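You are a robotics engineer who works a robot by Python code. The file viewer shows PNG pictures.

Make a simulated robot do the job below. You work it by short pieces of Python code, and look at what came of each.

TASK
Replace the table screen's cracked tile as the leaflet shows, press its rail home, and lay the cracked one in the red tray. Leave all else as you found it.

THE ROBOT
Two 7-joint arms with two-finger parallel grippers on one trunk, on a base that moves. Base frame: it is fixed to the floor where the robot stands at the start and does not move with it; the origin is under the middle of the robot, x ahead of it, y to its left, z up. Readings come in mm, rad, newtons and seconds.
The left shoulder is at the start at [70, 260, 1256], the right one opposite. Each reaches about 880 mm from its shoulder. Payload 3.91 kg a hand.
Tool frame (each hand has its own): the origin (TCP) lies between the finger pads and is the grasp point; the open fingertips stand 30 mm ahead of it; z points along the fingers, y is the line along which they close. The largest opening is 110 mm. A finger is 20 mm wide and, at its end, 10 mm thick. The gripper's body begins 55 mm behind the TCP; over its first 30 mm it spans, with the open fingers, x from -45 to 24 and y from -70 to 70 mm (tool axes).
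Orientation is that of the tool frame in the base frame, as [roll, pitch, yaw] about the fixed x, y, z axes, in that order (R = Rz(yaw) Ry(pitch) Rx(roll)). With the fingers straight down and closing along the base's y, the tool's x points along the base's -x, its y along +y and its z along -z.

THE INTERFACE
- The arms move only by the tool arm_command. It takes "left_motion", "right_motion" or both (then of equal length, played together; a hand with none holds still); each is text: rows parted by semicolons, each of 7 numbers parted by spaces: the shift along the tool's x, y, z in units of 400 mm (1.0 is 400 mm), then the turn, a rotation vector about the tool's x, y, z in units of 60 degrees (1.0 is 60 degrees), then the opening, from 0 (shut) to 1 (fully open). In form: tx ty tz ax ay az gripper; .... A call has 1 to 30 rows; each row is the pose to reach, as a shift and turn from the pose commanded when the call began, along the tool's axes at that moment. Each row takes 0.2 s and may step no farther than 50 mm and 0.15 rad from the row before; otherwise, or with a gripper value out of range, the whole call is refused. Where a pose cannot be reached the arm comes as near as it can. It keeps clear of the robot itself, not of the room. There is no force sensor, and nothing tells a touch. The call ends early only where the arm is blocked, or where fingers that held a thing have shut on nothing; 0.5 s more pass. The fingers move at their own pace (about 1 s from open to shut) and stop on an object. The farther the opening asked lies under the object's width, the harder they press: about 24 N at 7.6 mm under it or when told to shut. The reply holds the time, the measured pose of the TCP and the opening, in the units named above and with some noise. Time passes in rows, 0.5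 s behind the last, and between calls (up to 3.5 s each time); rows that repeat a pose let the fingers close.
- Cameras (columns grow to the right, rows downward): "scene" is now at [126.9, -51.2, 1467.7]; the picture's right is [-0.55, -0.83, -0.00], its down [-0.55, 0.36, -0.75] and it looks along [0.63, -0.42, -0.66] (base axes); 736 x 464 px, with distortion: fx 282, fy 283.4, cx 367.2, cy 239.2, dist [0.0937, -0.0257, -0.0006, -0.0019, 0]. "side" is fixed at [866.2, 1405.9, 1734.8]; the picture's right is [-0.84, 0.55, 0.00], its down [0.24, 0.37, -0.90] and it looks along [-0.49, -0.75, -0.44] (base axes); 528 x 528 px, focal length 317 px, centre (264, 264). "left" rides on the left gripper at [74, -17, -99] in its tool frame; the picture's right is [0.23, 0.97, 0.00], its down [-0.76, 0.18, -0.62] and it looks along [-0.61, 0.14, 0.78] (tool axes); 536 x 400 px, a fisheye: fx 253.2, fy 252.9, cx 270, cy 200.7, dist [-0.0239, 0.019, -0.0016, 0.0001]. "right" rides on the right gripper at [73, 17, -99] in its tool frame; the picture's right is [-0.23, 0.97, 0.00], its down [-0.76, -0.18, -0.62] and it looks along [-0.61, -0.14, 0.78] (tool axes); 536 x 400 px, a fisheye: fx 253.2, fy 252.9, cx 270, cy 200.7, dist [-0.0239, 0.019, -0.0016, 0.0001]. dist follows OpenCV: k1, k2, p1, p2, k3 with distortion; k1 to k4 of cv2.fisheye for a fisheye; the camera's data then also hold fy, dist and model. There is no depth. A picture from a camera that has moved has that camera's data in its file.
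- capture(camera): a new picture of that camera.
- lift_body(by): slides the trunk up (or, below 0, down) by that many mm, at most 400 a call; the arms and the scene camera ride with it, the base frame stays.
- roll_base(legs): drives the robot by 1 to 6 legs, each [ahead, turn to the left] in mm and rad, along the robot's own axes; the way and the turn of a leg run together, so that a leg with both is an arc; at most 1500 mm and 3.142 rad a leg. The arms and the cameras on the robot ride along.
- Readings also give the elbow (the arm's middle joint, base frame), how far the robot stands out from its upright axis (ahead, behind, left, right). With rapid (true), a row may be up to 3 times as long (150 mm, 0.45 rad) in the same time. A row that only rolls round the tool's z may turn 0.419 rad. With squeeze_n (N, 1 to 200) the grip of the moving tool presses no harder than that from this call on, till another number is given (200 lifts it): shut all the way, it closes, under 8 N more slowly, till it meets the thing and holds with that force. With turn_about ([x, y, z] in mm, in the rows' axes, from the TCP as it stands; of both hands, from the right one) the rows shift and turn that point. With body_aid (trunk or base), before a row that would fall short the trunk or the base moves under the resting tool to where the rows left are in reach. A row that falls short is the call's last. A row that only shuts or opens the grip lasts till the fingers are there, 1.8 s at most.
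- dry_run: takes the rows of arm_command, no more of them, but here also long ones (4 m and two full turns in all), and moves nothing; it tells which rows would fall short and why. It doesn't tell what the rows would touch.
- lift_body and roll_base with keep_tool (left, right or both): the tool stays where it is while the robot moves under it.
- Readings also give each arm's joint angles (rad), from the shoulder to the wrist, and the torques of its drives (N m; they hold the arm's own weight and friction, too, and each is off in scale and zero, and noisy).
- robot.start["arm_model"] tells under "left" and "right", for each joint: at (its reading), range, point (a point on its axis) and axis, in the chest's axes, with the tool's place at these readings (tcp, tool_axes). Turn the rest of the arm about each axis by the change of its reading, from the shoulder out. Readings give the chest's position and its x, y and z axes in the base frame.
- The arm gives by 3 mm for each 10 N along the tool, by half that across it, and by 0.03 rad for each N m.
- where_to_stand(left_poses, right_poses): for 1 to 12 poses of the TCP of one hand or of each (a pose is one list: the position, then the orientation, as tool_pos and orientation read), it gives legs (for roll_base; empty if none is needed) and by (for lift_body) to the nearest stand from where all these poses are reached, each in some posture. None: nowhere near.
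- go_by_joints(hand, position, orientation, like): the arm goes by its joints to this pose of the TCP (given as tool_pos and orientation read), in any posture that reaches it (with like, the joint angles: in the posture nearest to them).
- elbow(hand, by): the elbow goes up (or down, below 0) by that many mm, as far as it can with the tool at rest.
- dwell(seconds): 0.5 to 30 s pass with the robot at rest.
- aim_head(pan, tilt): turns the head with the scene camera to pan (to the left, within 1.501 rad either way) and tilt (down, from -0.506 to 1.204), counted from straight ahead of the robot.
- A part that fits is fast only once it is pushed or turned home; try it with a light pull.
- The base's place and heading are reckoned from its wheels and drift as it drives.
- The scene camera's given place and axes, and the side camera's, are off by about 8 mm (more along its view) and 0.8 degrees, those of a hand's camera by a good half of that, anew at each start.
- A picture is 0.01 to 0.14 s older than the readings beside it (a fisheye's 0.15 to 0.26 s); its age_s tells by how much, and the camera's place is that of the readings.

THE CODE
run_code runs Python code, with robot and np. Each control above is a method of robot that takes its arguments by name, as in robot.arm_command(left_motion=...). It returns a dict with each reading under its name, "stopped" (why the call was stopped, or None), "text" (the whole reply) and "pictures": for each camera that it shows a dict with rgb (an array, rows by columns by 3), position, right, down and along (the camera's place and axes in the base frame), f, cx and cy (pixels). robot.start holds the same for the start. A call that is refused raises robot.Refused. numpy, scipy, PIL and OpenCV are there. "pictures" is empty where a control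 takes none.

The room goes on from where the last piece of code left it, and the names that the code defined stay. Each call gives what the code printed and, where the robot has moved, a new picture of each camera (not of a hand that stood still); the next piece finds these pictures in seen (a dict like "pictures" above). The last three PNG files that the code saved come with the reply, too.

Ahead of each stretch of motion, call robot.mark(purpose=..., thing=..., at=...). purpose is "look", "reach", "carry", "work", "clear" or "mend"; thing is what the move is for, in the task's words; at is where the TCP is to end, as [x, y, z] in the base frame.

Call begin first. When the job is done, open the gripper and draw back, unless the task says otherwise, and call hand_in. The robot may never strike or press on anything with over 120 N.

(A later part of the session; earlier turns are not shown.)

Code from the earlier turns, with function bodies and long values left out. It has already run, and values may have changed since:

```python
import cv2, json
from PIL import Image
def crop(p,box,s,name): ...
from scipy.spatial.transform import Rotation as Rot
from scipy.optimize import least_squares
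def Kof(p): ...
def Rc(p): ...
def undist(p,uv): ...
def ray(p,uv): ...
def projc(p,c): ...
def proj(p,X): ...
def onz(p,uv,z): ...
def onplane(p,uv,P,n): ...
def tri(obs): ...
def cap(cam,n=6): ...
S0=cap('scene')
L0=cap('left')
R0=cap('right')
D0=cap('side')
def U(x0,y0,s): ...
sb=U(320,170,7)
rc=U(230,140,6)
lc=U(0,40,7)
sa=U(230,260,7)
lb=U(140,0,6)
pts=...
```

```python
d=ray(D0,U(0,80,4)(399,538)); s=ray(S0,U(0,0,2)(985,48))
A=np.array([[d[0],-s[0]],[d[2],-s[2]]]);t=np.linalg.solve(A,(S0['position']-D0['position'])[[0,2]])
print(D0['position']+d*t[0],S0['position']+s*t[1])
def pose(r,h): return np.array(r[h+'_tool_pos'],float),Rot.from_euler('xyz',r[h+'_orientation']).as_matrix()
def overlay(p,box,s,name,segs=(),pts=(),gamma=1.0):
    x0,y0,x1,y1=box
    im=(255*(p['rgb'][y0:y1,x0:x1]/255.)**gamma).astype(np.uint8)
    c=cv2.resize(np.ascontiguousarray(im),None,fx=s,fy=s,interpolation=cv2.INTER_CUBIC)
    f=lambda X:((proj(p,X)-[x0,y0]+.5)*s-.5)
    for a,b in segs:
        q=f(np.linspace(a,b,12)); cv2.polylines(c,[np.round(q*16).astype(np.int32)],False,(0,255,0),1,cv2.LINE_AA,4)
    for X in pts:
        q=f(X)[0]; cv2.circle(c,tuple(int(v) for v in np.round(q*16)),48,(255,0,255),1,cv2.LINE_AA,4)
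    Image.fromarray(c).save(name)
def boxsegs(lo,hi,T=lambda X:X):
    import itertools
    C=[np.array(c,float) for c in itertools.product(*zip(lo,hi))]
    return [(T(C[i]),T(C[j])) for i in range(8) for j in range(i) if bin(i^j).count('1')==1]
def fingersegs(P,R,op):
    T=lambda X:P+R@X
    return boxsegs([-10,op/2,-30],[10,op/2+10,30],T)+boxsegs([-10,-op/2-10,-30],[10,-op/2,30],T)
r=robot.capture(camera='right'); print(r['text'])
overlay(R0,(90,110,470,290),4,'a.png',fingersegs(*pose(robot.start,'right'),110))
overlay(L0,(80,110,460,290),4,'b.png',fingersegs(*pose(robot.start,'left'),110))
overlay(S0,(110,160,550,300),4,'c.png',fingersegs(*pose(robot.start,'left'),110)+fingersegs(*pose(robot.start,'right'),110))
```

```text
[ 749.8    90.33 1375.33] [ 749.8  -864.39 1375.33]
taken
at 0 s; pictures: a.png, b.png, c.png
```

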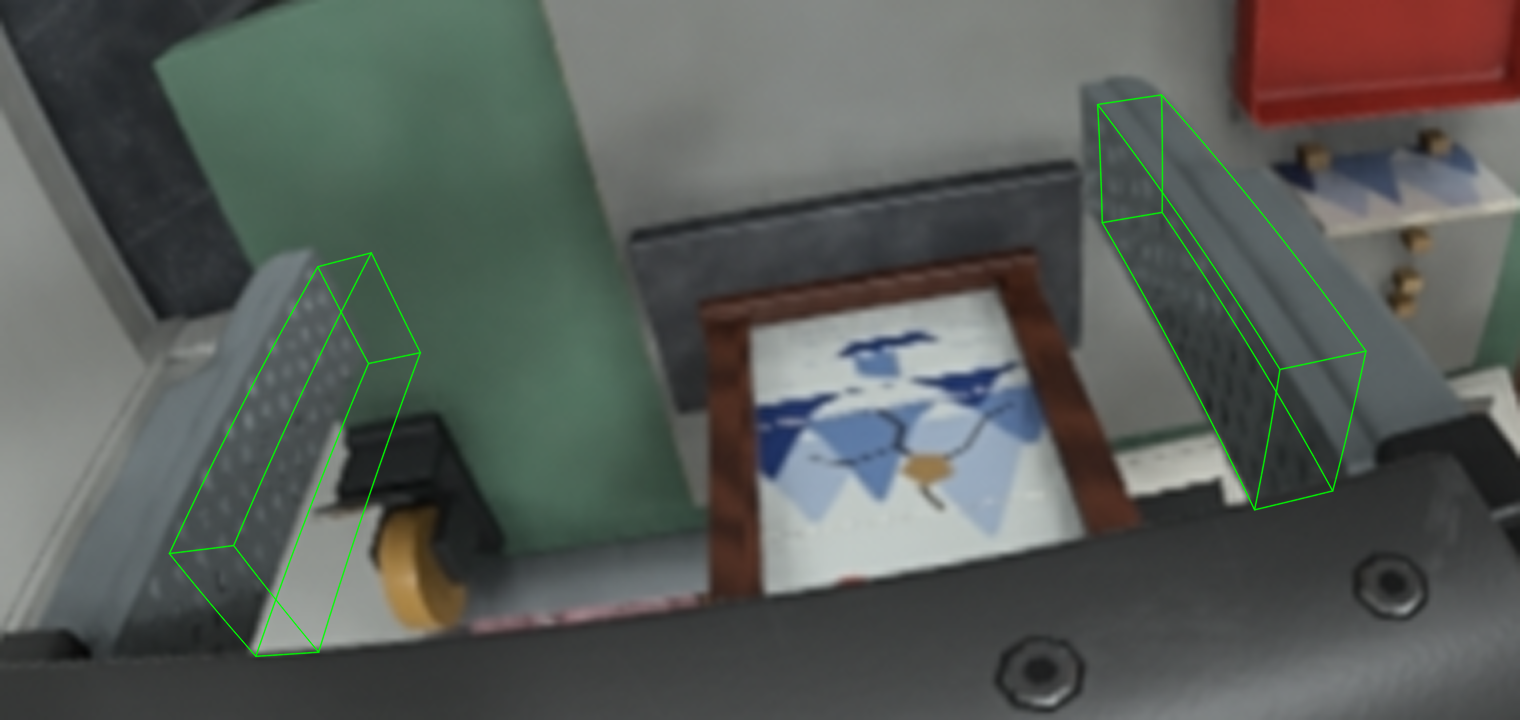

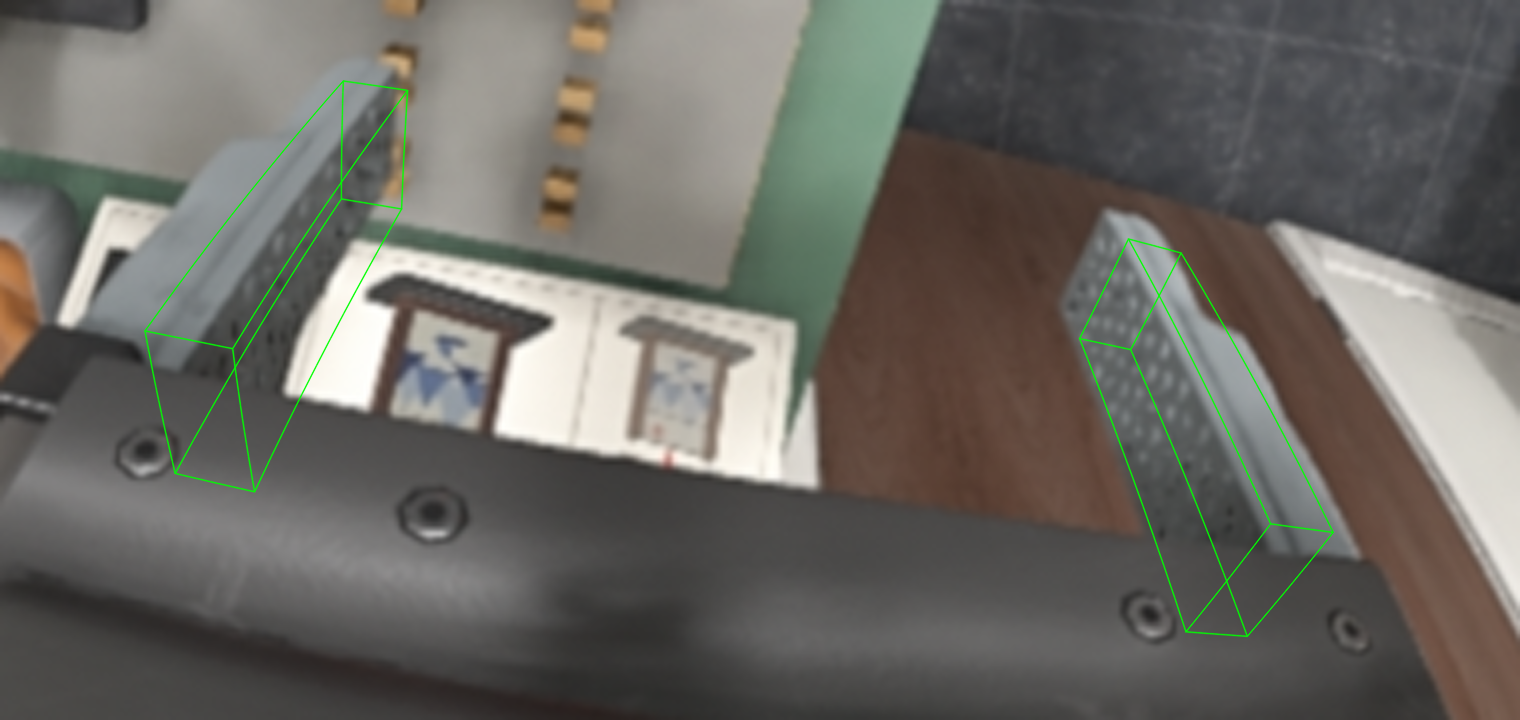

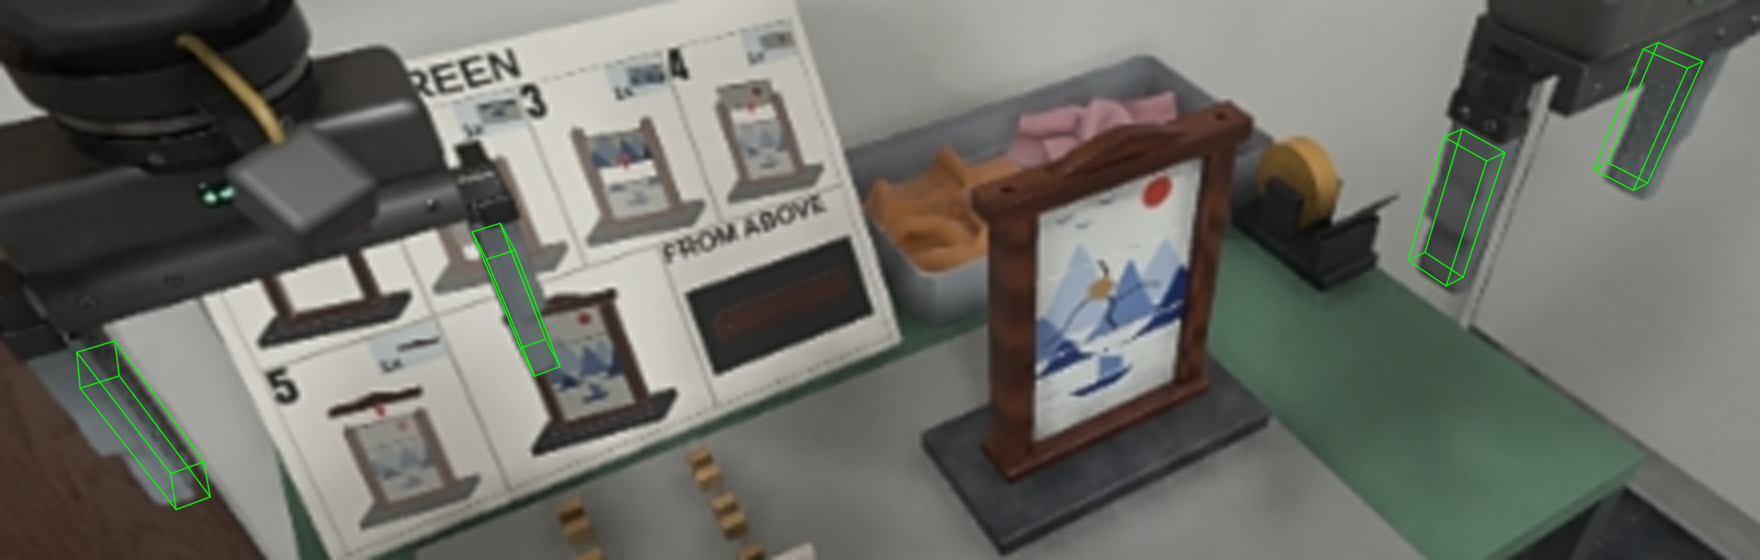

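```python
CAL={c:np.zeros(6) for c in('scene','left','right','side')}
def cor(p,cam,c=None):
    c=CAL[cam] if c is None else c
    R=Rc(p);q=dict(p);q['position']=p['position']+R@c[:3];R2=R@Rot.from_rotvec(c[3:]).as_matrix()
    q['right'],q['down'],q['along']=R2.T;return q
s2=U(0,0,2);r8=U(380,60,8);db=U(50,210,7);l7=U(140,160,7);rf=U(90,110,4);lf=U(80,110,4);s6=U(450,110,6)
V={'S0':(S0,'scene'),'R0':(R0,'right'),'L0':(L0,'left'),'D0':(D0,'side')}
obs={
'bFL':{'S0':sb(287,880),'R0':rc(780,78),'L0':lc(803,145),'D0':db(705,500)},
'bFR':{'S0':sb(752,655),'R0':rc(107,186),'L0':lc(235,150)},
'bBL':{'S0':sb(142,692),'L0':lc(795,543),'D0':db(558,535),'R0':rc(780,340)},
'bBR':{'R0':rc(177,441),'D0':db(502,420)},
'hL':{'S0':sb(293,262),'L0':lc(45,745),'D0':db(567,230)},
'hR':{'S0':sb(665,133),'D0':db(528,168)},
'chip':{'S0':sb(455,435),'R0':rc(551,523),'L0':lc(183,493)},
'spL':{'S0':sa(165,440),'L0':lb(628,602),'R0':r8(720,807)},
'spR':{'S0':sa(580,254),'L0':lb(115,520),'R0':r8(333,862)},
'pFL':{'S0':sa(290,523),'L0':lb(568,502),'R0':r8(555,690)},
'pFR':{'S0':sa(545,400),'L0':lb(270,450),'R0':r8(315,720)},
'pBL':{'S0':sa(158,185),'L0':lb(472,992),'D0':db(523,707)},
'mFL':{'S0':s2(498,873),'R0':r8(822,125),'D0':db(1025,648)},
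'mFR':{'S0':s2(935,605),'R0':(223,98.5),'D0':db(803,362)},
'mBL':{'S0':s2(429,596),'L0':l7(853,155),'D0':db(512,800)},
'mBR':{'L0':lc(313,707),'R0':rc(200,580),'D0':db(387,462)},
}
PR,RR=pose(robot.start,'right');PL,RL=pose(robot.start,'left')
known=[('R0',PR+RR@[10,55,30],rf(1080,87)),('R0',PR+RR@[10,-55,30],rf(311,250)),('R0',PR+RR@[-10,-55,30],rf(367,360)),('R0',PR+RR@[-10,55,30],rf(1085,212)),
('L0',PL+RL@[10,55,30],lf(1105,209)),('L0',PL+RL@[-10,55,30],lf(1059,303)),('L0',PL+RL@[10,-55,30],lf(396,66)),
('S0',PR+RR@[-10,-55,30],s6(367,570)),('S0',PR+RR@[10,-55,30],s6(428,600))]
names=list(obs);cams=list(CAL)
X0={n:tri([(V[v][0],uv) for v,uv in obs[n].items()])[0] for n in names}
sig={'scene':[6,6,10,.011,.011,.011],'side':[6,6,10,.011,.011,.011],'left':[3.5,3.5,7,.007,.007,.007],'right':[3.5,3.5,7,.007,.007,.007]}
def res(x):
    C={c:x[6*i:6*i+6] for i,c in enumerate(cams)};X={n:x[24+3*i:27+3*i] for i,n in enumerate(names)}
    W={v:cor(p,c,C[c]) for v,(p,c) in V.items()};r=[]
    for c in cams:r+=list(C[c]/sig[c])
    for n in names:
        for v,uv in obs[n].items(): r+=list((proj(W[v],X[n])[0]-uv)/.5)
    for v,P,uv in known: r+=list((proj(W[v],P)[0]-uv)/.7)
    for g in(['bFL','bFR','bBL','bBR'],['hL','hR'],['spL','spR'],['pFL','pFR','pBL'],['mFL','mFR','mBL','mBR']):
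        z=np.array([X[n][2] for n in g]);r+=list((z-z.mean())/.2)
    r+=list(((X['hL']+X['hR'])/2-(X['bFL']+X['bFR']+X['bBL']+X['bBR'])/4)[:2]/.5)
    return np.array(r)
sol=least_squares(res,np.r_[np.zeros(24),np.concatenate([X0[n] for n in names])],loss='soft_l1',x_scale='jac')
sd=np.sqrt(np.diag(np.linalg.inv(sol.jac.T@sol.jac)))
for i,c in enumerate(cams): CAL[c]=sol.x[6*i:6*i+6];print(c,CAL[c][:3],np.degrees(CAL[c][3:]))
for i,n in enumerate(names):print(n,sol.x[24+3*i:27+3*i],sd[24+3*i:27+3*i])
print(np.abs(sol.fun).max(),np.sqrt(np.mean(sol.fun**2)))
```

```text
scene [-1.59 -0.75  6.05] [ 0.07  0.08 -0.81]
left [ 2.99  4.63 -2.37] [-0.13 -0.04 -0.05]
right [ 4.11 -0.26  9.26] [0.07 0.71 0.29]
side [ 0.15 -2.42 -4.33] [ 0.15 -0.06  0.03]
bFL [ 537.19 -302.97  845.63] [1.72 1.28 2.88]
bFR [ 530.83 -538.18  845.63] [1.89 2.05 2.89]
bBL [ 653.96 -305.41  845.64] [2.13 1.4  2.89]
bBR [ 648.4  -543.9   845.64] [2.58 2.31 2.89]
hL [ 594.48 -343.24 1085.33] [1.73 1.78 1.83]
hR [ 590.84 -501.83 1085.34] [2.35 2.02 1.84]
chip [ 590.38 -414.66  981.43] [1.78 1.25 2.06]
spL [568.11 -42.7  900.41] [1.58 0.97 2.7 ]
spR [ 564.66 -181.65  900.39] [1.78 1.03 2.68]
pFL [557.97 -67.53 843.74] [1.68 1.05 3.04]
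pFR [ 555.26 -157.2   843.75] [1.68 1.06 3.03]
pBL [727.59 -72.04 843.73] [2.6  1.33 3.04]
mFL [391.35  30.5  829.36] [1.57 1.63 3.17]
mFR [ 374.97 -544.14  829.36] [1.47 2.06 3.17]
mBL [756.99  21.89 829.37] [2.89 1.69 3.16]
mBR [ 743.4  -558.51  829.36] [3.14 2.65 3.17]
2.0183580567174886 0.5092599785418093
at 0 s; pictures: none, as the robot has not moved
```

```python
from scipy.spatial.transform import Slerp
from scipy.ndimage import gaussian_filter1d
RD=np.diag([-1.,1,-1])
CMD={'right':[PR.copy(),RD.copy(),110.],'left':[PL.copy(),RD.copy(),110.]}
def Rz(a): return Rot.from_euler('z',a,degrees=True).as_matrix()
def Ry(a): return Rot.from_euler('y',a,degrees=True).as_matrix()
def RG(yaw,tilt=0): return Rz(yaw)@Ry(-tilt)@Rz(90)@RD   # closing along x; tilt>0: fingers point ahead
def path(hand,wps,start=None,rnd=0,acc=14):
    """wps: (pos,R,opening,vmax mm/row). returns list of poses"""
    cur=start or CMD[hand];P=[cur[0]];Rs=[cur[1]];O=[cur[2]];s=[0];vs=[]
    for p,R,o,v in wps:
        p=P[-1] if p is None else np.array(p,float);R=Rs[-1] if R is None else R;o=O[-1] if o is None else o
        L=max(np.linalg.norm(p-P[-1]),Rot.from_matrix(Rs[-1].T@R).magnitude()/.15*50,1e-2)
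        P.append(p);Rs.append(R);O.append(o);s.append(s[-1]+L);vs.append(v)
    s=np.array(s);n=int(s[-1]*4)+8;u=np.linspace(0,s[-1],n);du=u[1]
    Q=np.array([np.interp(u,s,np.array(P)[:,k]) for k in range(3)]).T
    if rnd:
        m=min(n-1,int(4*rnd/du)+1);E=np.r_[2*Q[0]-Q[m:0:-1],Q,2*Q[-1]-Q[-2:-m-2:-1]]
        Q=gaussian_filter1d(E,rnd/du,axis=0,truncate=2.5)[m:m+n]
    v=np.array(vs,float)[np.clip(np.searchsorted(s,u)-1,0,len(vs)-1)];v[0]=v[-1]=min(2,min(vs))
    for i in range(1,n): v[i]=min(v[i],np.sqrt(v[i-1]**2+2*acc*du))
    for i in range(n-2,-1,-1): v[i]=min(v[i],np.sqrt(v[i+1]**2+2*acc*du))
    t=np.r_[0,np.cumsum(du/((v[1:]+v[:-1])/2))];N=max(1,int(np.ceil(t[-1])))
    uu=np.clip(np.interp(np.arange(1,N+1)*t[-1]/N,t,u),0,s[-1]);sl=Slerp(s,Rot.from_matrix(Rs))
    out=[[np.array([np.interp(a,u,Q[:,k]) for k in range(3)]),sl(a).as_matrix(),float(np.interp(a,s,O))] for a in uu]
    out[-1]=[P[-1].copy(),Rs[-1],O[-1]];return out
def rows(hand,ps):
    P,R,_=CMD[hand]
    return '; '.join(' '.join('%.6f'%x for x in np.r_[R.T@(p-P)/400,Rot.from_matrix(R.T@Q).as_rotvec()/(np.pi/3),np.clip(o/110,0,1)]) for p,Q,o in ps)
LAST=robot.start
def show(r,h='right'):
    P,R=pose(r,h);print('t',r['t'],'stopped',r['stopped'],h,P,'err',P-CMD[h][0],'rot err deg',np.degrees(Rot.from_matrix(R@CMD[h][1].T).as_rotvec()),'open',r[h+'_opening'])
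    print('  q',r[h+'_joint angles'],'tau',r[h+'_joint torques'],'elbow',r[h+'_elbow'],'chest',r['chest position'])
def play(right=None,left=None,dry=False,**kw):
    global LAST
    H={h:list(p) for h,p in(('right',right),('left',left)) if p};n=max(len(p) for p in H.values())
    for p in H.values(): p+=[p[-1]]*(n-len(p))
    a={h+'_motion':rows(h,p) for h,p in H.items()}
    if dry: print(n,'rows:',robot.dry_run(**a)['text']);return
    r=robot.arm_command(**a,**kw);LAST=r
    for h,p in H.items(): CMD[h]=list(p[-1]);show(r,h)
    if r['stopped']: print(r['text'])
    return r
YAW=-1.35;SC=np.array([592.6,-422.5,0])
Z=lambda z:np.array([0,0,z],float)
pr=path('right',[(SC+[-40,0,1185],RG(YAW-8),62,45),(SC+Z(1150),RG(YAW),58,30)],rnd=15)
pl=path('left',[([440,210,1172],None,None,30)])
play(pr,pl,dry=True)
E=lambda R:list(Rot.from_matrix(R).as_euler('xyz'))
print(robot.where_to_stand(right_poses=[[592,-422,1190]+E(RG(YAW)),[592,-422,1000]+E(RG(YAW)),[566,-112,905]+E(RG(YAW)),[668,-115,905]+E(RG(YAW)),[450,-400,860]+E(RG(YAW)),[420,-110,880]+E(RG(YAW,60))])['text'])
```

```text
15 rows: left hand would fall short: row 8, 9, 10, 11, 12, 13, 14, 15 (row 8: joint 3, 7 at its end (1 is at the shoulder); short by 11.0 mm and 0.0 rad; the last pose is in reach with the trunk moved by -100.0 mm; with body_aid the robot looks for a place from which the rows are in reach)
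legs: [[0.0, 0.262]]
by: 0.0
at 0 s; pictures: scene, side
```

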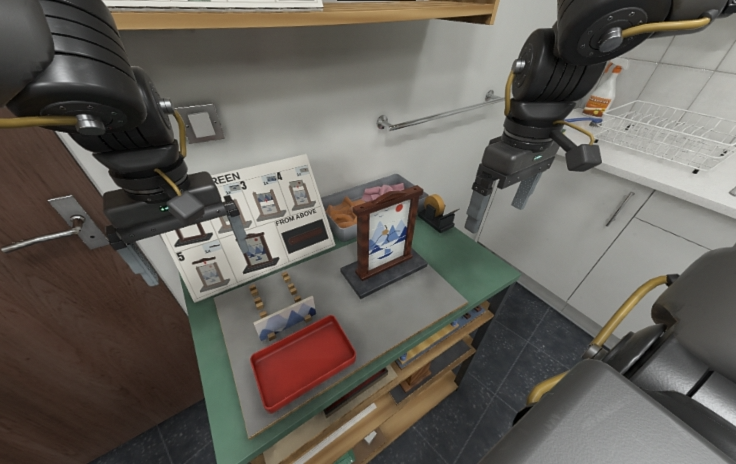

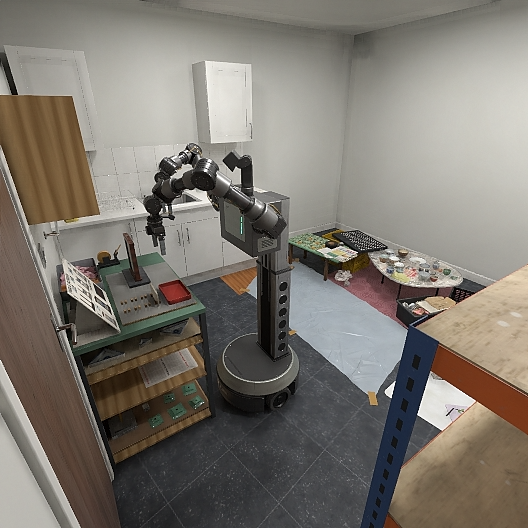

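```python
for nm,p,R in[('up',[592,-422,1190],RG(YAW)),('mid',[592,-422,1000],RG(YAW)),('s1',[566,-112,905],RG(YAW)),('s3',[668,-115,905],RG(YAW)),('mat',[450,-400,860],RG(YAW)),('tray45',[425,-110,890],RG(YAW,45)),('tray60',[420,-110,880],RG(YAW,60)),('tray-55',[490,-110,880],RG(YAW,-55))]:
    w=robot.where_to_stand(right_poses=[p+E(R)]);print(nm,w['legs'],w['by'])
    play([[SC+Z(1150),RG(YAW),50],[np.array([p[0],p[1],1100.]),RG(YAW),50],[np.array(p,float),R,50]],dry=True)
for tgt,a in[([500,180,1130],0),([500,180,1130],-20),([500,180,1130],20),([520,170,1172],20),([470,200,1120],25)]:
    print(tgt,a);play(None,path('left',[(tgt,Rz(a)@RD,None,30)]),dry=True)
```

```text
up [] 100.0
3 rows: right hand would fall short: row 3 (row 3: joint 2, 5 at its end (1 is at the shoulder); short by 13.0 mm and 0.0 rad; another posture of the arm reaches the last pose; with body_aid the robot looks for a place from which the rows are in reach)
mid [] 0.0
3 rows: every row is in reach
s1 [[0.0, -1.571], [-75.0, 0.0], [0.0, 1.571]] 0.0
3 rows: right hand would fall short: row 2, 3 (row 2: joint 2, 5 at its end (1 is at the shoulder); short by 228.0 mm and 0.0 rad; the last pose is in reach with the trunk moved by 50.0 mm; with body_aid the robot looks for a place from which the rows are in reach)
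s3 [[0.0, 0.262]] -100.0
3 rows: right hand would fall short: row 2, 3 (row 2: joint 2, 5 at its end (1 is at the shoulder); short by 275.0 mm and 0.017 rad; another posture of the arm reaches the last pose; with body_aid the robot looks for a place from which the rows are in reach)
mat [] 0.0
3 rows: right hand would fall short: row 3 (row 3: joint 1, 2 at its end (1 is at the shoulder); short by 13.0 mm and 0.0 rad; another posture of the arm reaches the last pose; with body_aid the robot looks for a place from which the rows are in reach)
tray45 [] 0.0
3 rows: right hand would fall short: row 2, 3 (row 2: joint 2, 5 at its end (1 is at the shoulder); short by 140.0 mm and 0.0 rad; another posture of the arm reaches the last pose; with body_aid the robot looks for a place from which the rows are in reach)
tray60 [] 0.0
3 rows: right hand would fall short: row 2, 3 (row 2: joint 2, 5 at its end (1 is at the shoulder); short by 139.0 mm and 0.0 rad; another posture of the arm reaches the last pose; with body_aid the robot looks for a place from which the rows are in reach)
tray-55 [[0.0, 0.262]] -100.0
3 rows: right hand would fall short: row 2, 3 (row 2: joint 2, 5 at its end (1 is at the shoulder); short by 180.0 mm and 0.0 rad; the last pose is in reach with the trunk moved by -350.0 mm; with body_aid the robot looks for a place from which the rows are in reach)
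[500, 180, 1130] 0
9 rows: left hand would fall short: row 7, 8, 9 (row 7: joint 3, 7 at its end (1 is at the shoulder); short by 20.0 mm and 0.0 rad; another posture of the arm reaches the last pose; with body_aid the robot looks for a place from which the rows are in reach)
[500, 180, 1130] -20
9 rows: left hand would fall short: row 4, 5, 6, 7, 8, 9 (row 4: joint 3, 7 at its end (1 is at the shoulder); short by 8.0 mm and 0.017 rad; another posture of the arm reaches the last pose; with body_aid the robot looks for a place from which the rows are in reach)
[500, 180, 1130] 20
9 rows: every row is in reach
[520, 170, 1172] 20
8 rows: every row is in reach
[470, 200, 1120] 25
10 rows: every row is in reach
at 0 s; pictures: scene, side
```

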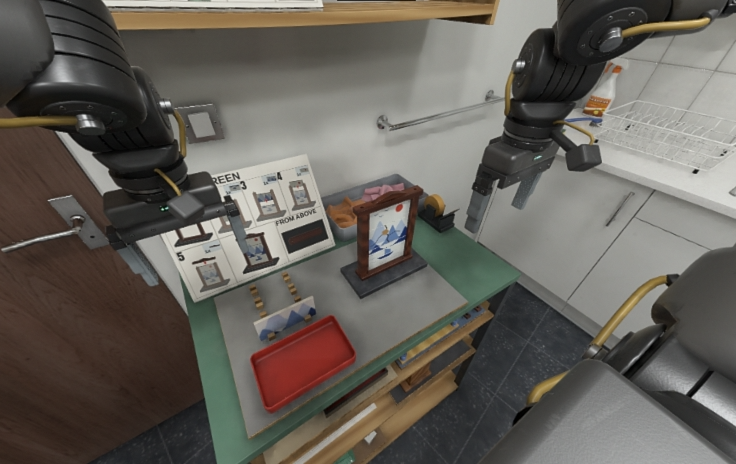

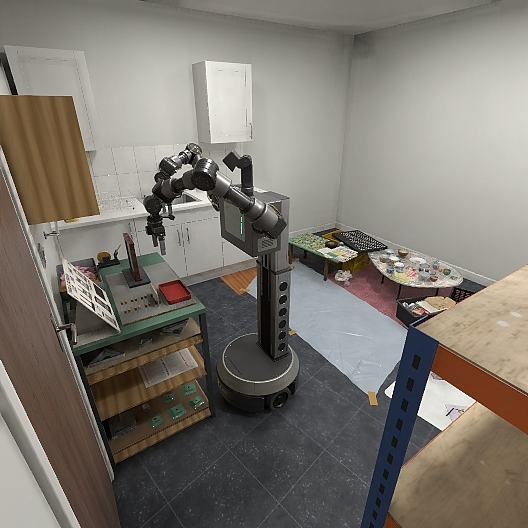

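```python
AM={h:{k:np.array(v) for k,v in m.items()} for h,m in robot.start['arm_model'].items()}
def rod(a,t):
    K=np.array([[0,-a[2],a[1]],[a[2],0,-a[0]],[-a[1],a[0],0]]);return np.eye(3)+np.sin(t)*K+(1-np.cos(t))*K@K
def fk(h,q):
    m=AM[h];R=np.eye(3);t=np.zeros(3);pts=[];ax=[]
    for i in range(7):
        a=m['axis'][i]/np.linalg.norm(m['axis'][i]);p=m['point'][i]
        pts.append(R@p+t);ax.append(R@a);Q=rod(a,q[i]-m['at'][i]);t=t+R@(p-Q@p);R=R@Q
    return R@m['tcp']+t,R@m['tool_axes'].T,np.array(pts),np.array(ax)
def ik(h,P,R,q0,it=60,center=0):
    q=np.array(q0,float);lo,hi=AM[h]['range'].T
    for k in range(it):
        p,Q,pts,ax=fk(h,q);e=np.r_[(P-p)/300,Rot.from_matrix(R@Q.T).as_rotvec()]
        if np.linalg.norm(e)<1e-4 and (not center or k>it-10): return q,True
        J=np.r_[np.cross(ax,p-pts).T/300,ax.T];Ji=J.T@np.linalg.inv(J@J.T+1e-4*np.eye(6));dq=Ji@e
        if center and k<it-10:
            g=np.exp(-(q-lo)*6)-np.exp(-(hi-q)*6);g=g/(np.abs(g).sum()+1e-9);dq+=(np.eye(7)-Ji@J)@g*center
        q=np.clip(q+dq*min(1,.4/np.abs(dq).max()),lo,hi)
    return q,np.linalg.norm(e)<2e-3
def marg(h,q): lo,hi=AM[h]['range'].T;return np.minimum(q-lo,hi-q)
CH=np.array(robot.start['chest position'])
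tests=[('up',[592,-422,1185],RG(YAW)),('rail',[592,-422,1100],RG(YAW)),('mid',[592,-422,1000],RG(YAW)),('via',[580,-230,1130],RG(YAW)),('s1up',[566,-112,1000],RG(YAW)),('s1',[566,-112,905],RG(YAW)),('s3',[668,-115,905],RG(YAW)),('s3up',[668,-115,1000],RG(YAW)),('mat',[450,-400,860],RG(YAW)),('tray45',[425,-110,890],RG(YAW,45)),('tray60',[420,-110,880],RG(YAW,60))]
for dz in(0,-100,60):
  print('dz',dz)
  for nm,p,R in tests:
    best=None
    for q0 in([1.8,.6,1.8,1.4,.7,.8,0],[1.8,.6,-1.8,1.4,.7,.8,0],[1.2,.6,1.2,1.4,.7,.3,2],[1.2,.6,1.2,1.4,.7,.3,-2],[1.2,.6,-1.2,1.4,-.7,.3,2],[1.2,.6,-1.2,1.4,-.7,.3,-2]):
        q,ok=ik('right',np.array(p)-CH-Z(dz),R,q0,90,.15)
        if ok and q[1]<1.57 and(best is None or marg('right',q).min()>marg('right',best).min()):best=q
    print(' ',nm,best,None if best is None else (round(marg('right',best).min(),2),fk('right',best)[2][3]+CH+Z(dz)))
```

```text
dz 0
  up [ 2.25 -0.02  2.27  1.3   1.1   0.82  1.93] (np.float64(0.29), array([ 377.75, -277.25, 1477.11]))
  rail [ 2.09 -0.06  2.23  1.38  1.05  0.62  1.85] (np.float64(0.34), array([ 407.69, -262.2 , 1428.65]))
  mid [ 1.89 -0.07  2.2   1.37  1.03  0.43  1.85] (np.float64(0.33), array([ 435.51, -257.59, 1357.13]))
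  via [ 2.18  0.35 -2.25  1.54 -1.15  0.58  1.14] (np.float64(0.32), array([ 379.21, -367.66, 1447.94]))
  s1up [ 1.89  0.15 -2.15  1.52 -1.06  0.34  1.39] (np.float64(0.41), array([ 433.58, -291.3 , 1359.5 ]))
  s1 [ 1.67  0.14 -2.12  1.41 -1.06  0.18  1.31] (np.float64(0.41), array([ 447.62, -287.93, 1278.27]))
  s3 [ 1.57 -0.1  -2.26  0.64 -1.11  0.53  0.89] (np.float64(0.3), array([ 443.34, -197.54, 1234.53]))
  s3up [ 1.77 -0.06 -2.27  0.82 -1.15  0.62  0.97] (np.float64(0.29), array([ 442.06, -213.15, 1311.94]))
  mat [ 1.57  0.94 -2.08  1.84 -1.07 -0.13  0.89] (np.float64(0.39), array([ 313.28, -551.56, 1240.47]))
  tray45 [ 0.57  0.48 -1.26  2.26 -0.36 -1.77  0.1 ] (np.float64(0.23), array([ 266.48, -407.77,  966.41]))
  tray60 [-0.22 -0.1  -0.74  2.19  1.07 -0.68 -2.23] (np.float64(0.3), array([   9.33, -203.31,  885.39]))
dz -100
  up [2.39 0.11 2.44 1.08 1.18 1.15 2.13] (np.float64(0.12), array([ 340.91, -321.9 , 1414.41]))
  rail [ 2.27 -0.01  2.28  1.28  1.11  0.86  1.95] (np.float64(0.28), array([ 372.19, -281.57, 1384.3 ]))
  mid [ 2.09 -0.06  2.23  1.38  1.05  0.62  1.85] (np.float64(0.34), array([ 407.69, -262.2 , 1328.65]))
  via [ 2.36  0.26 -2.34  1.41 -1.21  0.83  1.02] (np.float64(0.23), array([ 345.89, -336.95, 1404.96]))
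  s1up [ 2.11  0.14 -2.17  1.53 -1.07  0.55  1.4 ] (np.float64(0.39), array([ 403.39, -287.11, 1334.91]))
  s1 [ 1.9   0.15 -2.15  1.52 -1.06  0.35  1.39] (np.float64(0.41), array([ 432.4 , -291.29, 1263.56]))
  s3 [ 1.78 -0.06 -2.27  0.82 -1.15  0.63  0.97] (np.float64(0.29), array([ 441.49, -213.2 , 1215.64]))
  s3up [ 1.96 -0.1  -2.37  0.83 -1.18  0.84  0.96] (np.float64(0.19), array([ 424.49, -201.94, 1277.28]))
  mat [ 1.9   0.96 -2.2   1.99 -1.18  0.03  1.  ] (np.float64(0.29), array([ 299.72, -556.81, 1215.79]))
  tray45 [ 1.35  0.35 -2.14  2.46  0.81 -2.   -0.19] (np.float64(0.0), array([ 421.61, -366.19, 1060.39]))
  tray60 [ 0.28  0.19 -0.69  2.46 -1.12 -1.97  0.17] (np.float64(0.04), array([ 197.36, -314.29,  802.35]))
dz 60
  up [ 2.14 -0.05  2.24  1.37  1.06  0.68  1.87] (np.float64(0.33), array([ 399.27, -265.25, 1504.18]))
  rail [ 1.97 -0.07  2.21  1.39  1.03  0.5   1.84] (np.float64(0.33), array([ 425.74, -258.2 , 1447.44]))
  mid [ 1.74  0.69 -2.17  1.28 -1.13  0.26  0.64] (np.float64(0.33), array([ 376.69, -481.13, 1352.01]))
  via [ 2.05  0.38 -2.21  1.57 -1.12  0.45  1.17] (np.float64(0.34), array([ 397.86, -376.91, 1467.28]))
  s1up [ 1.75  0.15 -2.13  1.46 -1.06  0.24  1.35] (np.float64(0.41), array([ 444.39, -289.95, 1369.  ]))
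  s1 [ 1.53  0.13 -2.09  1.29 -1.05  0.1   1.23] (np.float64(0.42), array([ 447.34, -281.9 , 1284.17]))
  s3 [ 0.99 -0.11 -0.11  0.55 -0.9  -1.53 -0.5 ] (np.float64(0.29), array([ 400.77, -216.1 , 1135.7 ]))
  s3up [ 1.65 -0.08 -2.25  0.73 -1.13  0.55  0.93] (np.float64(0.32), array([ 445.32, -206.99, 1324.52]))
  mat [ 1.38  0.91 -2.    1.72 -1.   -0.2   0.79] (np.float64(0.46), array([ 315.97, -543.03, 1254.21]))
  tray45 [ 0.69  0.47 -1.47  2.1  -0.62 -1.66  0.55] (np.float64(0.35), array([ 295.87, -406.14, 1047.87]))
  tray60 [-0.21  0.03 -0.78  2.01  0.96 -0.59 -1.91] (np.float64(0.43), array([  11.3 , -249.56,  940.81]))
at 0 s; pictures: none, as the robot has not moved
```

```python
Sc,Rc0,Lc,Dc=cor(S0,'scene'),cor(R0,'right'),cor(L0,'left'),cor(D0,'side')
print('tray BL',*tri([(Sc,sa(147,678)),(Lc,lb(782,430)),(Rc0,r8(735,596)),(Dc,db(832,640))]))
print('tray BR',*tri([(Sc,sa(715,387)),(Lc,lb(104,322)),(Rc0,r8(196,650)),(Dc,db(765,525))]))
print('tray FL',*tri([(Sc,sa(262,1040)),(Lc,lb(893,30)),(Rc0,r8(785,200)),(Dc,db(985,595))]))
print('tray FR',*tri([(Sc,sa(880,662)),(Rc0,r8(208,198)),(Dc,db(905,492))]))
def track(ps,q,dz):
    for p,R,o in ps:
        q,ok=ik('right',p-CH-Z(dz),R,q,16,.04)
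    return q,ok
for dz in(0,80,150):
    print('dz',dz);q=np.array([2.2,.7,-2.3,1.3,-1.15,.7,.6]);cur=[SC+Z(1180),RG(YAW),50]
    for nm,p,R in[tests[0],tests[2],tests[0],tests[3],('t0',[450,-110,960],RG(YAW,20)),('t50',[425,-110,890],RG(YAW,50)),('t60',[420,-110,880],RG(YAW,60)),('t70',[385,-110,880],RG(YAW,70)),tests[4],tests[5],tests[7],tests[6]]:
        ps=path('right',[(p,R,50,30)],start=cur);cur=ps[-1];q,ok=track(ps,q,dz);print('  ',nm,ok,q,round(marg('right',q).min(),2),fk('right',q)[2][3]+CH+Z(dz))
```

```text
tray BL [522.9  -13.39 858.15] [[-0.6, -0.2], [0.1, 0.4], [-0.4, -1.0], [-0.1, -0.2]]
tray BR [ 516.53 -206.43  860.36] [[-0.1, -0.1], [0.2, -0.9], [0.2, -0.9], [-0.6, -0.1]]
tray FL [405.3  -11.81 857.45] [[-0.6, 0.2], [0.2, -0.3], [-0.5, -0.1], [-0.1, -0.1]]
tray FR [ 399.91 -203.65  857.22] [[-0.3, 1.0], [-0.3, 0.3], [-0.2, -0.2]]
dz 0
   up True [ 2.27  0.53 -2.45  1.23 -1.34  0.71  0.53] 0.11 [ 341.87 -436.6  1453.71]
   mid True [ 1.9   0.68 -2.26  1.34 -1.16  0.36  0.67] 0.3 [ 368.82 -479.51 1338.31]
   up True [ 2.26  0.54 -2.42  1.22 -1.37  0.69  0.51] 0.1 [ 343.   -438.31 1450.59]
   via True [ 2.17  0.35 -2.23  1.54 -1.16  0.57  1.14] 0.3 [ 380.01 -368.82 1445.98]
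   t0 True [ 1.88  0.11 -2.17  2.2  -1.09 -0.37  2.03] 0.32 [ 435.89 -276.91 1354.47]
   t50 False [ 1.58 -0.4  -2.57  2.25 -1.47 -0.9   3.  ] 0.0 [ 411.42  -97.38 1231.49]
   t60 False [ 1.45 -0.4  -2.57  2.26 -1.47 -0.92  3.  ] 0.0 [ 405.83  -97.39 1189.63]
   t70 False [ 1.28 -0.02 -2.57  2.21  0.1  -2.01  0.99] 0.0 [ 424.67 -236.01 1123.81]
   s1up False [ 0.73 -0.17 -0.26  1.64  0.07 -2.01 -1.29] 0.0 [ 340.14 -188.59  999.48]
   s1 False [ 0.58 -0.16 -0.25  1.53  0.02 -2.01 -1.27] 0.0 [ 298.31 -194.05  960.27]
   s3up False [ 0.96 -0.19 -0.15  1.1   0.03 -2.01 -1.33] 0.0 [ 390.3  -183.6  1067.92]
   s3 True [ 0.86 -0.18 -0.17  0.98  0.03 -1.86 -1.33] 0.15 [ 371.   -187.39 1037.  ]
dz 80
   up True [ 2.14  0.62 -2.38  1.33 -1.24  0.55  0.64] 0.19 [ 351.84 -462.86 1489.75]
   mid True [ 1.71  0.68 -2.18  1.26 -1.09  0.25  0.64] 0.37 [ 379.68 -478.49 1360.62]
   up True [ 2.11  0.63 -2.31  1.32 -1.29  0.51  0.62] 0.17 [ 353.05 -466.58 1482.43]
   via True [ 2.    0.39 -2.19  1.56 -1.13  0.4   1.17] 0.34 [ 403.82 -379.78 1471.15]
   t0 True [ 1.64  0.12 -2.19  2.06 -1.11 -0.54  1.92] 0.36 [ 448.55 -281.68 1345.64]
   t50 False [ 1.35 -0.4  -2.57  1.98 -1.47 -1.    3.  ] 0.0 [ 396.88  -97.4  1234.25]
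   t60 False [ 1.17 -0.4  -2.57  1.88 -1.47 -1.01  3.  ] 0.0 [ 374.4   -97.41 1179.22]
   t70 False [ 1.03 -0.4  -2.57  2.01 -1.47 -0.94  3.  ] 0.0 [ 349.91  -97.42 1138.72]
   s1up True [ 1.7   0.15 -2.11  1.43 -1.07  0.2   1.32] 0.4 [ 446.63 -289.82 1369.75]
   s1 True [ 1.5   0.11 -2.12  1.25 -1.01  0.1   1.21] 0.44 [ 446.32 -276.17 1291.41]
   s3up True [ 1.6  -0.09 -2.25  0.68 -1.12  0.54  0.91] 0.31 [ 444.62 -202.24 1327.64]
   s3 True [ 1.38 -0.21 -2.54  0.38 -0.9   0.72  0.97] 0.03 [ 424.48 -164.73 1241.18]
dz 150
   up True [ 2.    0.66 -2.34  1.36 -1.16  0.43  0.69] 0.23 [ 363.29 -473.98 1517.5 ]
   mid True [ 1.53  0.65 -2.12  1.14 -1.03  0.2   0.58] 0.44 [ 386.46 -467.96 1377.06]
   up True [ 1.96  0.68 -2.23  1.34 -1.24  0.38  0.65] 0.23 [ 363.5  -479.56 1505.5 ]
   via True [ 1.85  0.4  -2.16  1.53 -1.1   0.27  1.15] 0.37 [ 419.74 -382.78 1487.57]
   t0 True [ 1.43  0.16 -2.16  1.9  -1.09 -0.67  1.75] 0.38 [ 441.1  -296.47 1336.26]
   t50 True [ 0.95  0.15 -2.06  1.72 -1.36 -1.56  1.86] 0.11 [ 369.81 -289.9  1175.3 ]
   t60 True [ 0.93  0.12 -2.21  1.66 -1.08 -1.74  1.73] 0.27 [ 362.35 -280.12 1164.91]
   t70 True [ 0.83  0.1  -2.27  1.62 -0.96 -2.    1.68] 0.01 [ 335.01 -275.87 1134.83]
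   s1up True [ 1.35  0.18 -1.69  1.21 -1.35 -0.14  1.05] 0.12 [ 437.76 -298.97 1321.41]
   s1 True [ 1.29  0.08 -1.99  1.01 -1.05 -0.02  1.  ] 0.41 [ 430.46 -263.77 1287.96]
   s3up True [ 1.42 -0.19 -2.39  0.39 -1.05  0.63  0.85] 0.18 [ 429.36 -167.61 1328.25]
   s3 False [ 1.24 -0.23 -2.57  0.24 -0.34  0.98  1.49] 0.0 [ 406.34 -156.94 1264.61]
at 0 s; pictures: none, as the robot has not moved
```

```python
for dz in(0,70,110):
    print('dz',dz);q=np.array([2.2,.7,-2.3,1.3,-1.15,.7,.6]);cur=[SC+Z(1180),RG(YAW),50]
    for nm,p,R in[tests[3],('t0',[475,-110,960],RG(YAW,20)),('t30',[462,-110,906],RG(YAW,30)),('t40',[450,-110,898],RG(YAW,40)),('t40low',[425,-110,872],RG(YAW,40)),('t45',[425,-110,872],RG(YAW,45)),('out',[450,-110,960],RG(YAW,15)),tests[4],tests[5],('s2',[617,-113,905],RG(YAW))]:
        ps=path('right',[(p,R,50,30)],start=cur);cur=ps[-1];q,ok=track(ps,q,dz);print('  ',nm,ok,q,round(marg('right',q).min(),2),fk('right',q)[2][3]+CH+Z(dz))
q0=np.array(robot.start['right_joint angles'])
q1,ok=ik('right',np.array([520,-440,1190])-CH-Z(70),RG(YAW),[2.2,.7,-2.3,1.3,-1.15,.7,.6],60,.03);print(q1,ok)
for a in np.linspace(0,1,9):
    p,R,pts,_=fk('right',q0+(q1-q0)*a);print(p+CH+Z(70),R[:,2],pts[3]+CH+Z(70))
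```

```text
dz 0
   via True [ 2.17  0.35 -2.23  1.54 -1.16  0.57  1.14] 0.3 [ 380.01 -368.83 1445.98]
   t0 True [ 1.87  0.14 -2.16  2.11 -1.07 -0.34  1.92] 0.39 [ 436.33 -289.22 1349.94]
   t30 True [ 1.72  0.02 -2.27  2.14 -1.16 -0.68  2.13] 0.29 [ 447.15 -246.12 1293.03]
   t40 True [ 1.68 -0.19 -2.43  2.19 -1.37 -0.87  2.58] 0.09 [ 437.66 -169.01 1271.56]
   t40low True [ 1.59 -0.3  -2.52  2.19 -1.45 -0.9   2.78] 0.02 [ 426.76 -133.1  1239.37]
   t45 False [ 1.57 -0.4  -2.57  2.19 -1.47 -0.91  3.  ] 0.0 [ 411.27  -97.38 1229.4 ]
   out True [ 1.88  0.15 -2.15  2.15 -1.06 -0.26  1.94] 0.36 [ 435.28 -291.12 1353.38]
   s1up True [ 1.89  0.15 -2.15  1.52 -1.06  0.34  1.39] 0.41 [ 433.5  -291.11 1359.84]
   s1 True [ 1.69  0.13 -2.15  1.42 -1.03  0.19  1.33] 0.42 [ 447.5  -285.57 1282.71]
   s2 True [ 1.65  0.06 -2.17  1.12 -1.06  0.32  1.15] 0.4 [ 449.06 -256.44 1267.33]
dz 70
   via True [ 2.03  0.38 -2.2   1.56 -1.13  0.42  1.17] 0.34 [ 401.1  -378.87 1468.44]
   t0 True [ 1.67  0.15 -2.17  2.   -1.08 -0.48  1.83] 0.38 [ 447.48 -292.2  1344.89]
   t30 True [ 1.5   0.08 -2.25  1.98 -1.15 -0.82  1.96] 0.31 [ 446.49 -266.14 1280.46]
   t40 True [ 1.44 -0.08 -2.38  2.   -1.39 -1.01  2.37] 0.07 [ 438.84 -207.9  1255.19]
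   t40low True [ 1.37 -0.16 -2.47  1.98 -1.45 -1.05  2.53] 0.02 [ 427.57 -180.93 1227.86]
   t45 False [ 1.36 -0.33 -2.57  1.97 -1.47 -1.03  2.83] 0.0 [ 409.25 -122.31 1227.92]
   out True [ 1.67  0.15 -2.16  2.04 -1.08 -0.41  1.86] 0.39 [ 447.24 -293.14 1347.8 ]
   s1up True [ 1.73  0.15 -2.13  1.45 -1.06  0.22  1.34] 0.41 [ 445.58 -289.6  1370.04]
   s1 True [ 1.52  0.11 -2.13  1.28 -1.02  0.11  1.23] 0.44 [ 447.22 -277.72 1290.5 ]
   s2 True [ 1.48  0.02 -2.14  0.94 -1.04  0.25  1.04] 0.42 [ 445.51 -242.56 1275.95]
dz 110
   via True [ 1.94  0.39 -2.18  1.56 -1.11  0.35  1.16] 0.35 [ 411.33 -381.71 1478.8 ]
   t0 True [ 1.55  0.16 -2.16  1.92 -1.07 -0.56  1.75] 0.39 [ 446.65 -297.41 1340.85]
   t30 True [ 1.37  0.13 -2.2   1.88 -1.11 -0.89  1.8 ] 0.36 [ 436.87 -284.48 1272.67]
   t40 True [ 1.28  0.04 -2.26  1.88 -1.34 -1.13  2.1 ] 0.12 [ 427.18 -252.46 1238.6 ]
   t40low True [ 1.21 -0.   -2.31  1.84 -1.38 -1.18  2.19] 0.08 [ 415.75 -237.85 1211.64]
   t45 False [ 1.24 -0.21 -2.57  1.82 -1.47 -1.14  2.59] 0.0 [ 408.1  -163.83 1223.93]
   out True [ 1.55  0.17 -2.15  1.96 -1.08 -0.48  1.78] 0.38 [ 446.67 -298.43 1342.63]
   s1up True [ 1.63  0.14 -2.11  1.38 -1.06  0.16  1.29] 0.41 [ 448.25 -287.17 1374.07]
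   s1 True [ 1.42  0.09 -2.11  1.17 -1.    0.07  1.16] 0.46 [ 442.38 -270.22 1294.59]
   s2 True [ 1.38 -0.02 -2.13  0.8  -1.03  0.23  0.96] 0.38 [ 437.85 -227.72 1279.68]
[ 2.29  0.81 -2.36  1.65 -1.3   0.45  0.74] True
[ 340.36 -456.47 1270.72] [-0.  0. -1.] [ 112.36 -552.72 1564.97]
[ 324.24 -501.24 1243.44] [ 0.08  0.18 -0.98] [  57.92 -595.67 1504.61]
[ 324.89 -512.07 1195.84] [ 0.14  0.35 -0.92] [  41.31 -624.72 1430.66]
[ 346.54 -491.42 1147.13] [ 0.14  0.5  -0.85] [  63.69 -638.65 1363.28]
[ 381.63 -451.06 1112.28] [ 0.08  0.59 -0.81] [ 116.35 -637.6  1320.48]
[ 419.73 -409.24 1096.68] [-0.01  0.59 -0.81] [ 183.3  -622.89 1313.64]
[ 455.92 -385.49 1100.45] [-0.07  0.48 -0.87] [ 245.68 -596.66 1345.15]
[ 490.62 -394.33 1127.57] [-0.07  0.28 -0.96] [ 286.27 -561.41 1408.68]
[ 520. -440. 1190.] [-0.  0. -1.] [ 292.92 -519.51 1491.34]
at 0 s; pictures: none, as the robot has not moved
```

```python
tgt=np.array([505.,-428,1175])
q1,ok=ik('right',tgt-CH,RG(YAW),[2.2,.7,-2.3,1.3,-1.15,.7,.6],60,.03);print(q1,ok)
robot.mark(purpose='reach',thing='rail',at=[592.6,-422.5,1100])
try:
    r=robot.go_by_joints(hand='right',position=tgt.tolist(),orientation=[float(a) for a in E(RG(YAW))],like=q1.tolist());LAST=r
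    CMD['right']=[tgt,RG(YAW),110.];show(r);print(r['text'])
except robot.Refused as e: print('refused',e)
```

```text
[ 2.43  0.77 -2.4   1.69 -1.34  0.56  0.76] True
t 5.4 stopped None right [ 504.4 -428.2 1174.8] err [-0.6 -0.2 -0.2] rot err deg [ 0.05 -0.15 -0.15] open 109.9
  q [2.447, 0.761, -2.433, 1.693, -1.323, 0.565, 0.761] tau [18.89, -9.05, 6.04, -3.0, 0.05, -0.08, 0.01] elbow [269.9, -505.5, 1464.2] chest [-0.3, -0.9, 1255.5]
t: 5.4
left_tool_pos: [527.4, -13.4, 1172.6]
left_orientation: [-3.14, 0.0, 3.142]
left_opening: 109.9
left_joint angles: [2.351, -0.169, -2.281, 1.461, -0.771, 0.848, -3.012]
left_joint torques: [16.99, 8.37, 4.05, -4.8, 0.12, 0.16, 0.14]
left_elbow: [347.2, 174.6, 1500.7]
right_tool_pos: [504.4, -428.2, 1174.8]
right_orientation: [-3.139, 0.001, -1.597]
right_opening: 109.9
right_joint angles: [2.447, 0.761, -2.433, 1.693, -1.323, 0.565, 0.761]
right_joint torques: [18.89, -9.05, 6.04, -3.0, 0.05, -0.08, 0.01]
right_elbow: [269.9, -505.5, 1464.2]
trunk travel left (down, up): [-766.0, 174.0]
robot x, y, heading: [1.5, 2.2, -0.003]
stands out: [575.0, 284.0, 326.0, 591.0]
chest position: [-0.3, -0.9, 1255.5]
chest axes: [[1.0, 0.0, -0.0002], [0.0, 1.0, 0.0002], [0.0002, -0.0002, 1.0]]
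head pan, tilt: [-0.586, 0.721]
at 5 s; pictures: scene, right, side
```

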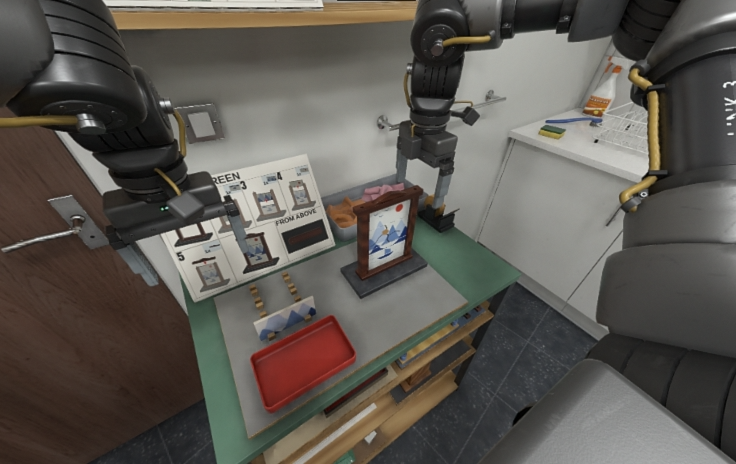

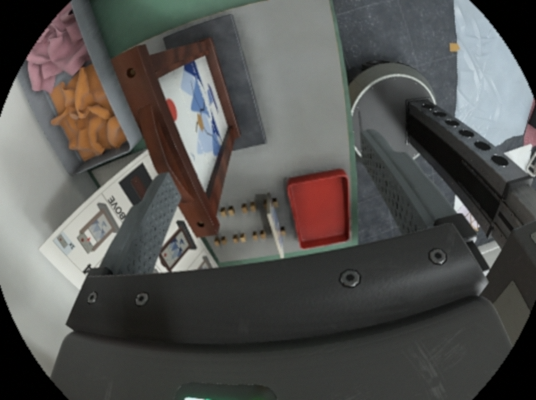

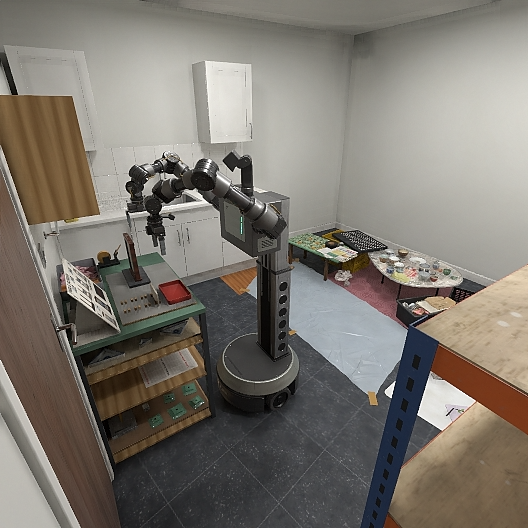

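```python
R1=cap('right');S1=cap('scene');POSE={'R0':pose(robot.start,'right'),'R1':pose(LAST,'right')}
XS={n:sol.x[24+3*i:27+3*i] for i,n in enumerate(names)}
overlay(cor(R1,'right'),(100,0,290,140),7,'a.png',fingersegs(*POSE['R1'],110),list(XS.values()),.7)
overlay(cor(R1,'right'),(140,130,320,270),7,'b.png',fingersegs(*POSE['R1'],110),list(XS.values()),.7)
overlay(cor(S1,'scene'),(330,140,480,300),7,'c.png',fingersegs(*POSE['R1'],110),list(XS.values()),.7)
for k,p in(('R0',R0),('R1',R1)):
    P,R=POSE[k];print(R.T@(p['position']-P),Rot.from_matrix(R.T@Rc(p)).as_rotvec(degrees=True))
```

```text
[ 74.28  15.77 -96.95] [-27.21 -34.52  98.83]
[ 74.32  14.7  -97.01] [-27.6  -34.37  98.77]
at 5 s; pictures: a.png, b.png, c.png
```

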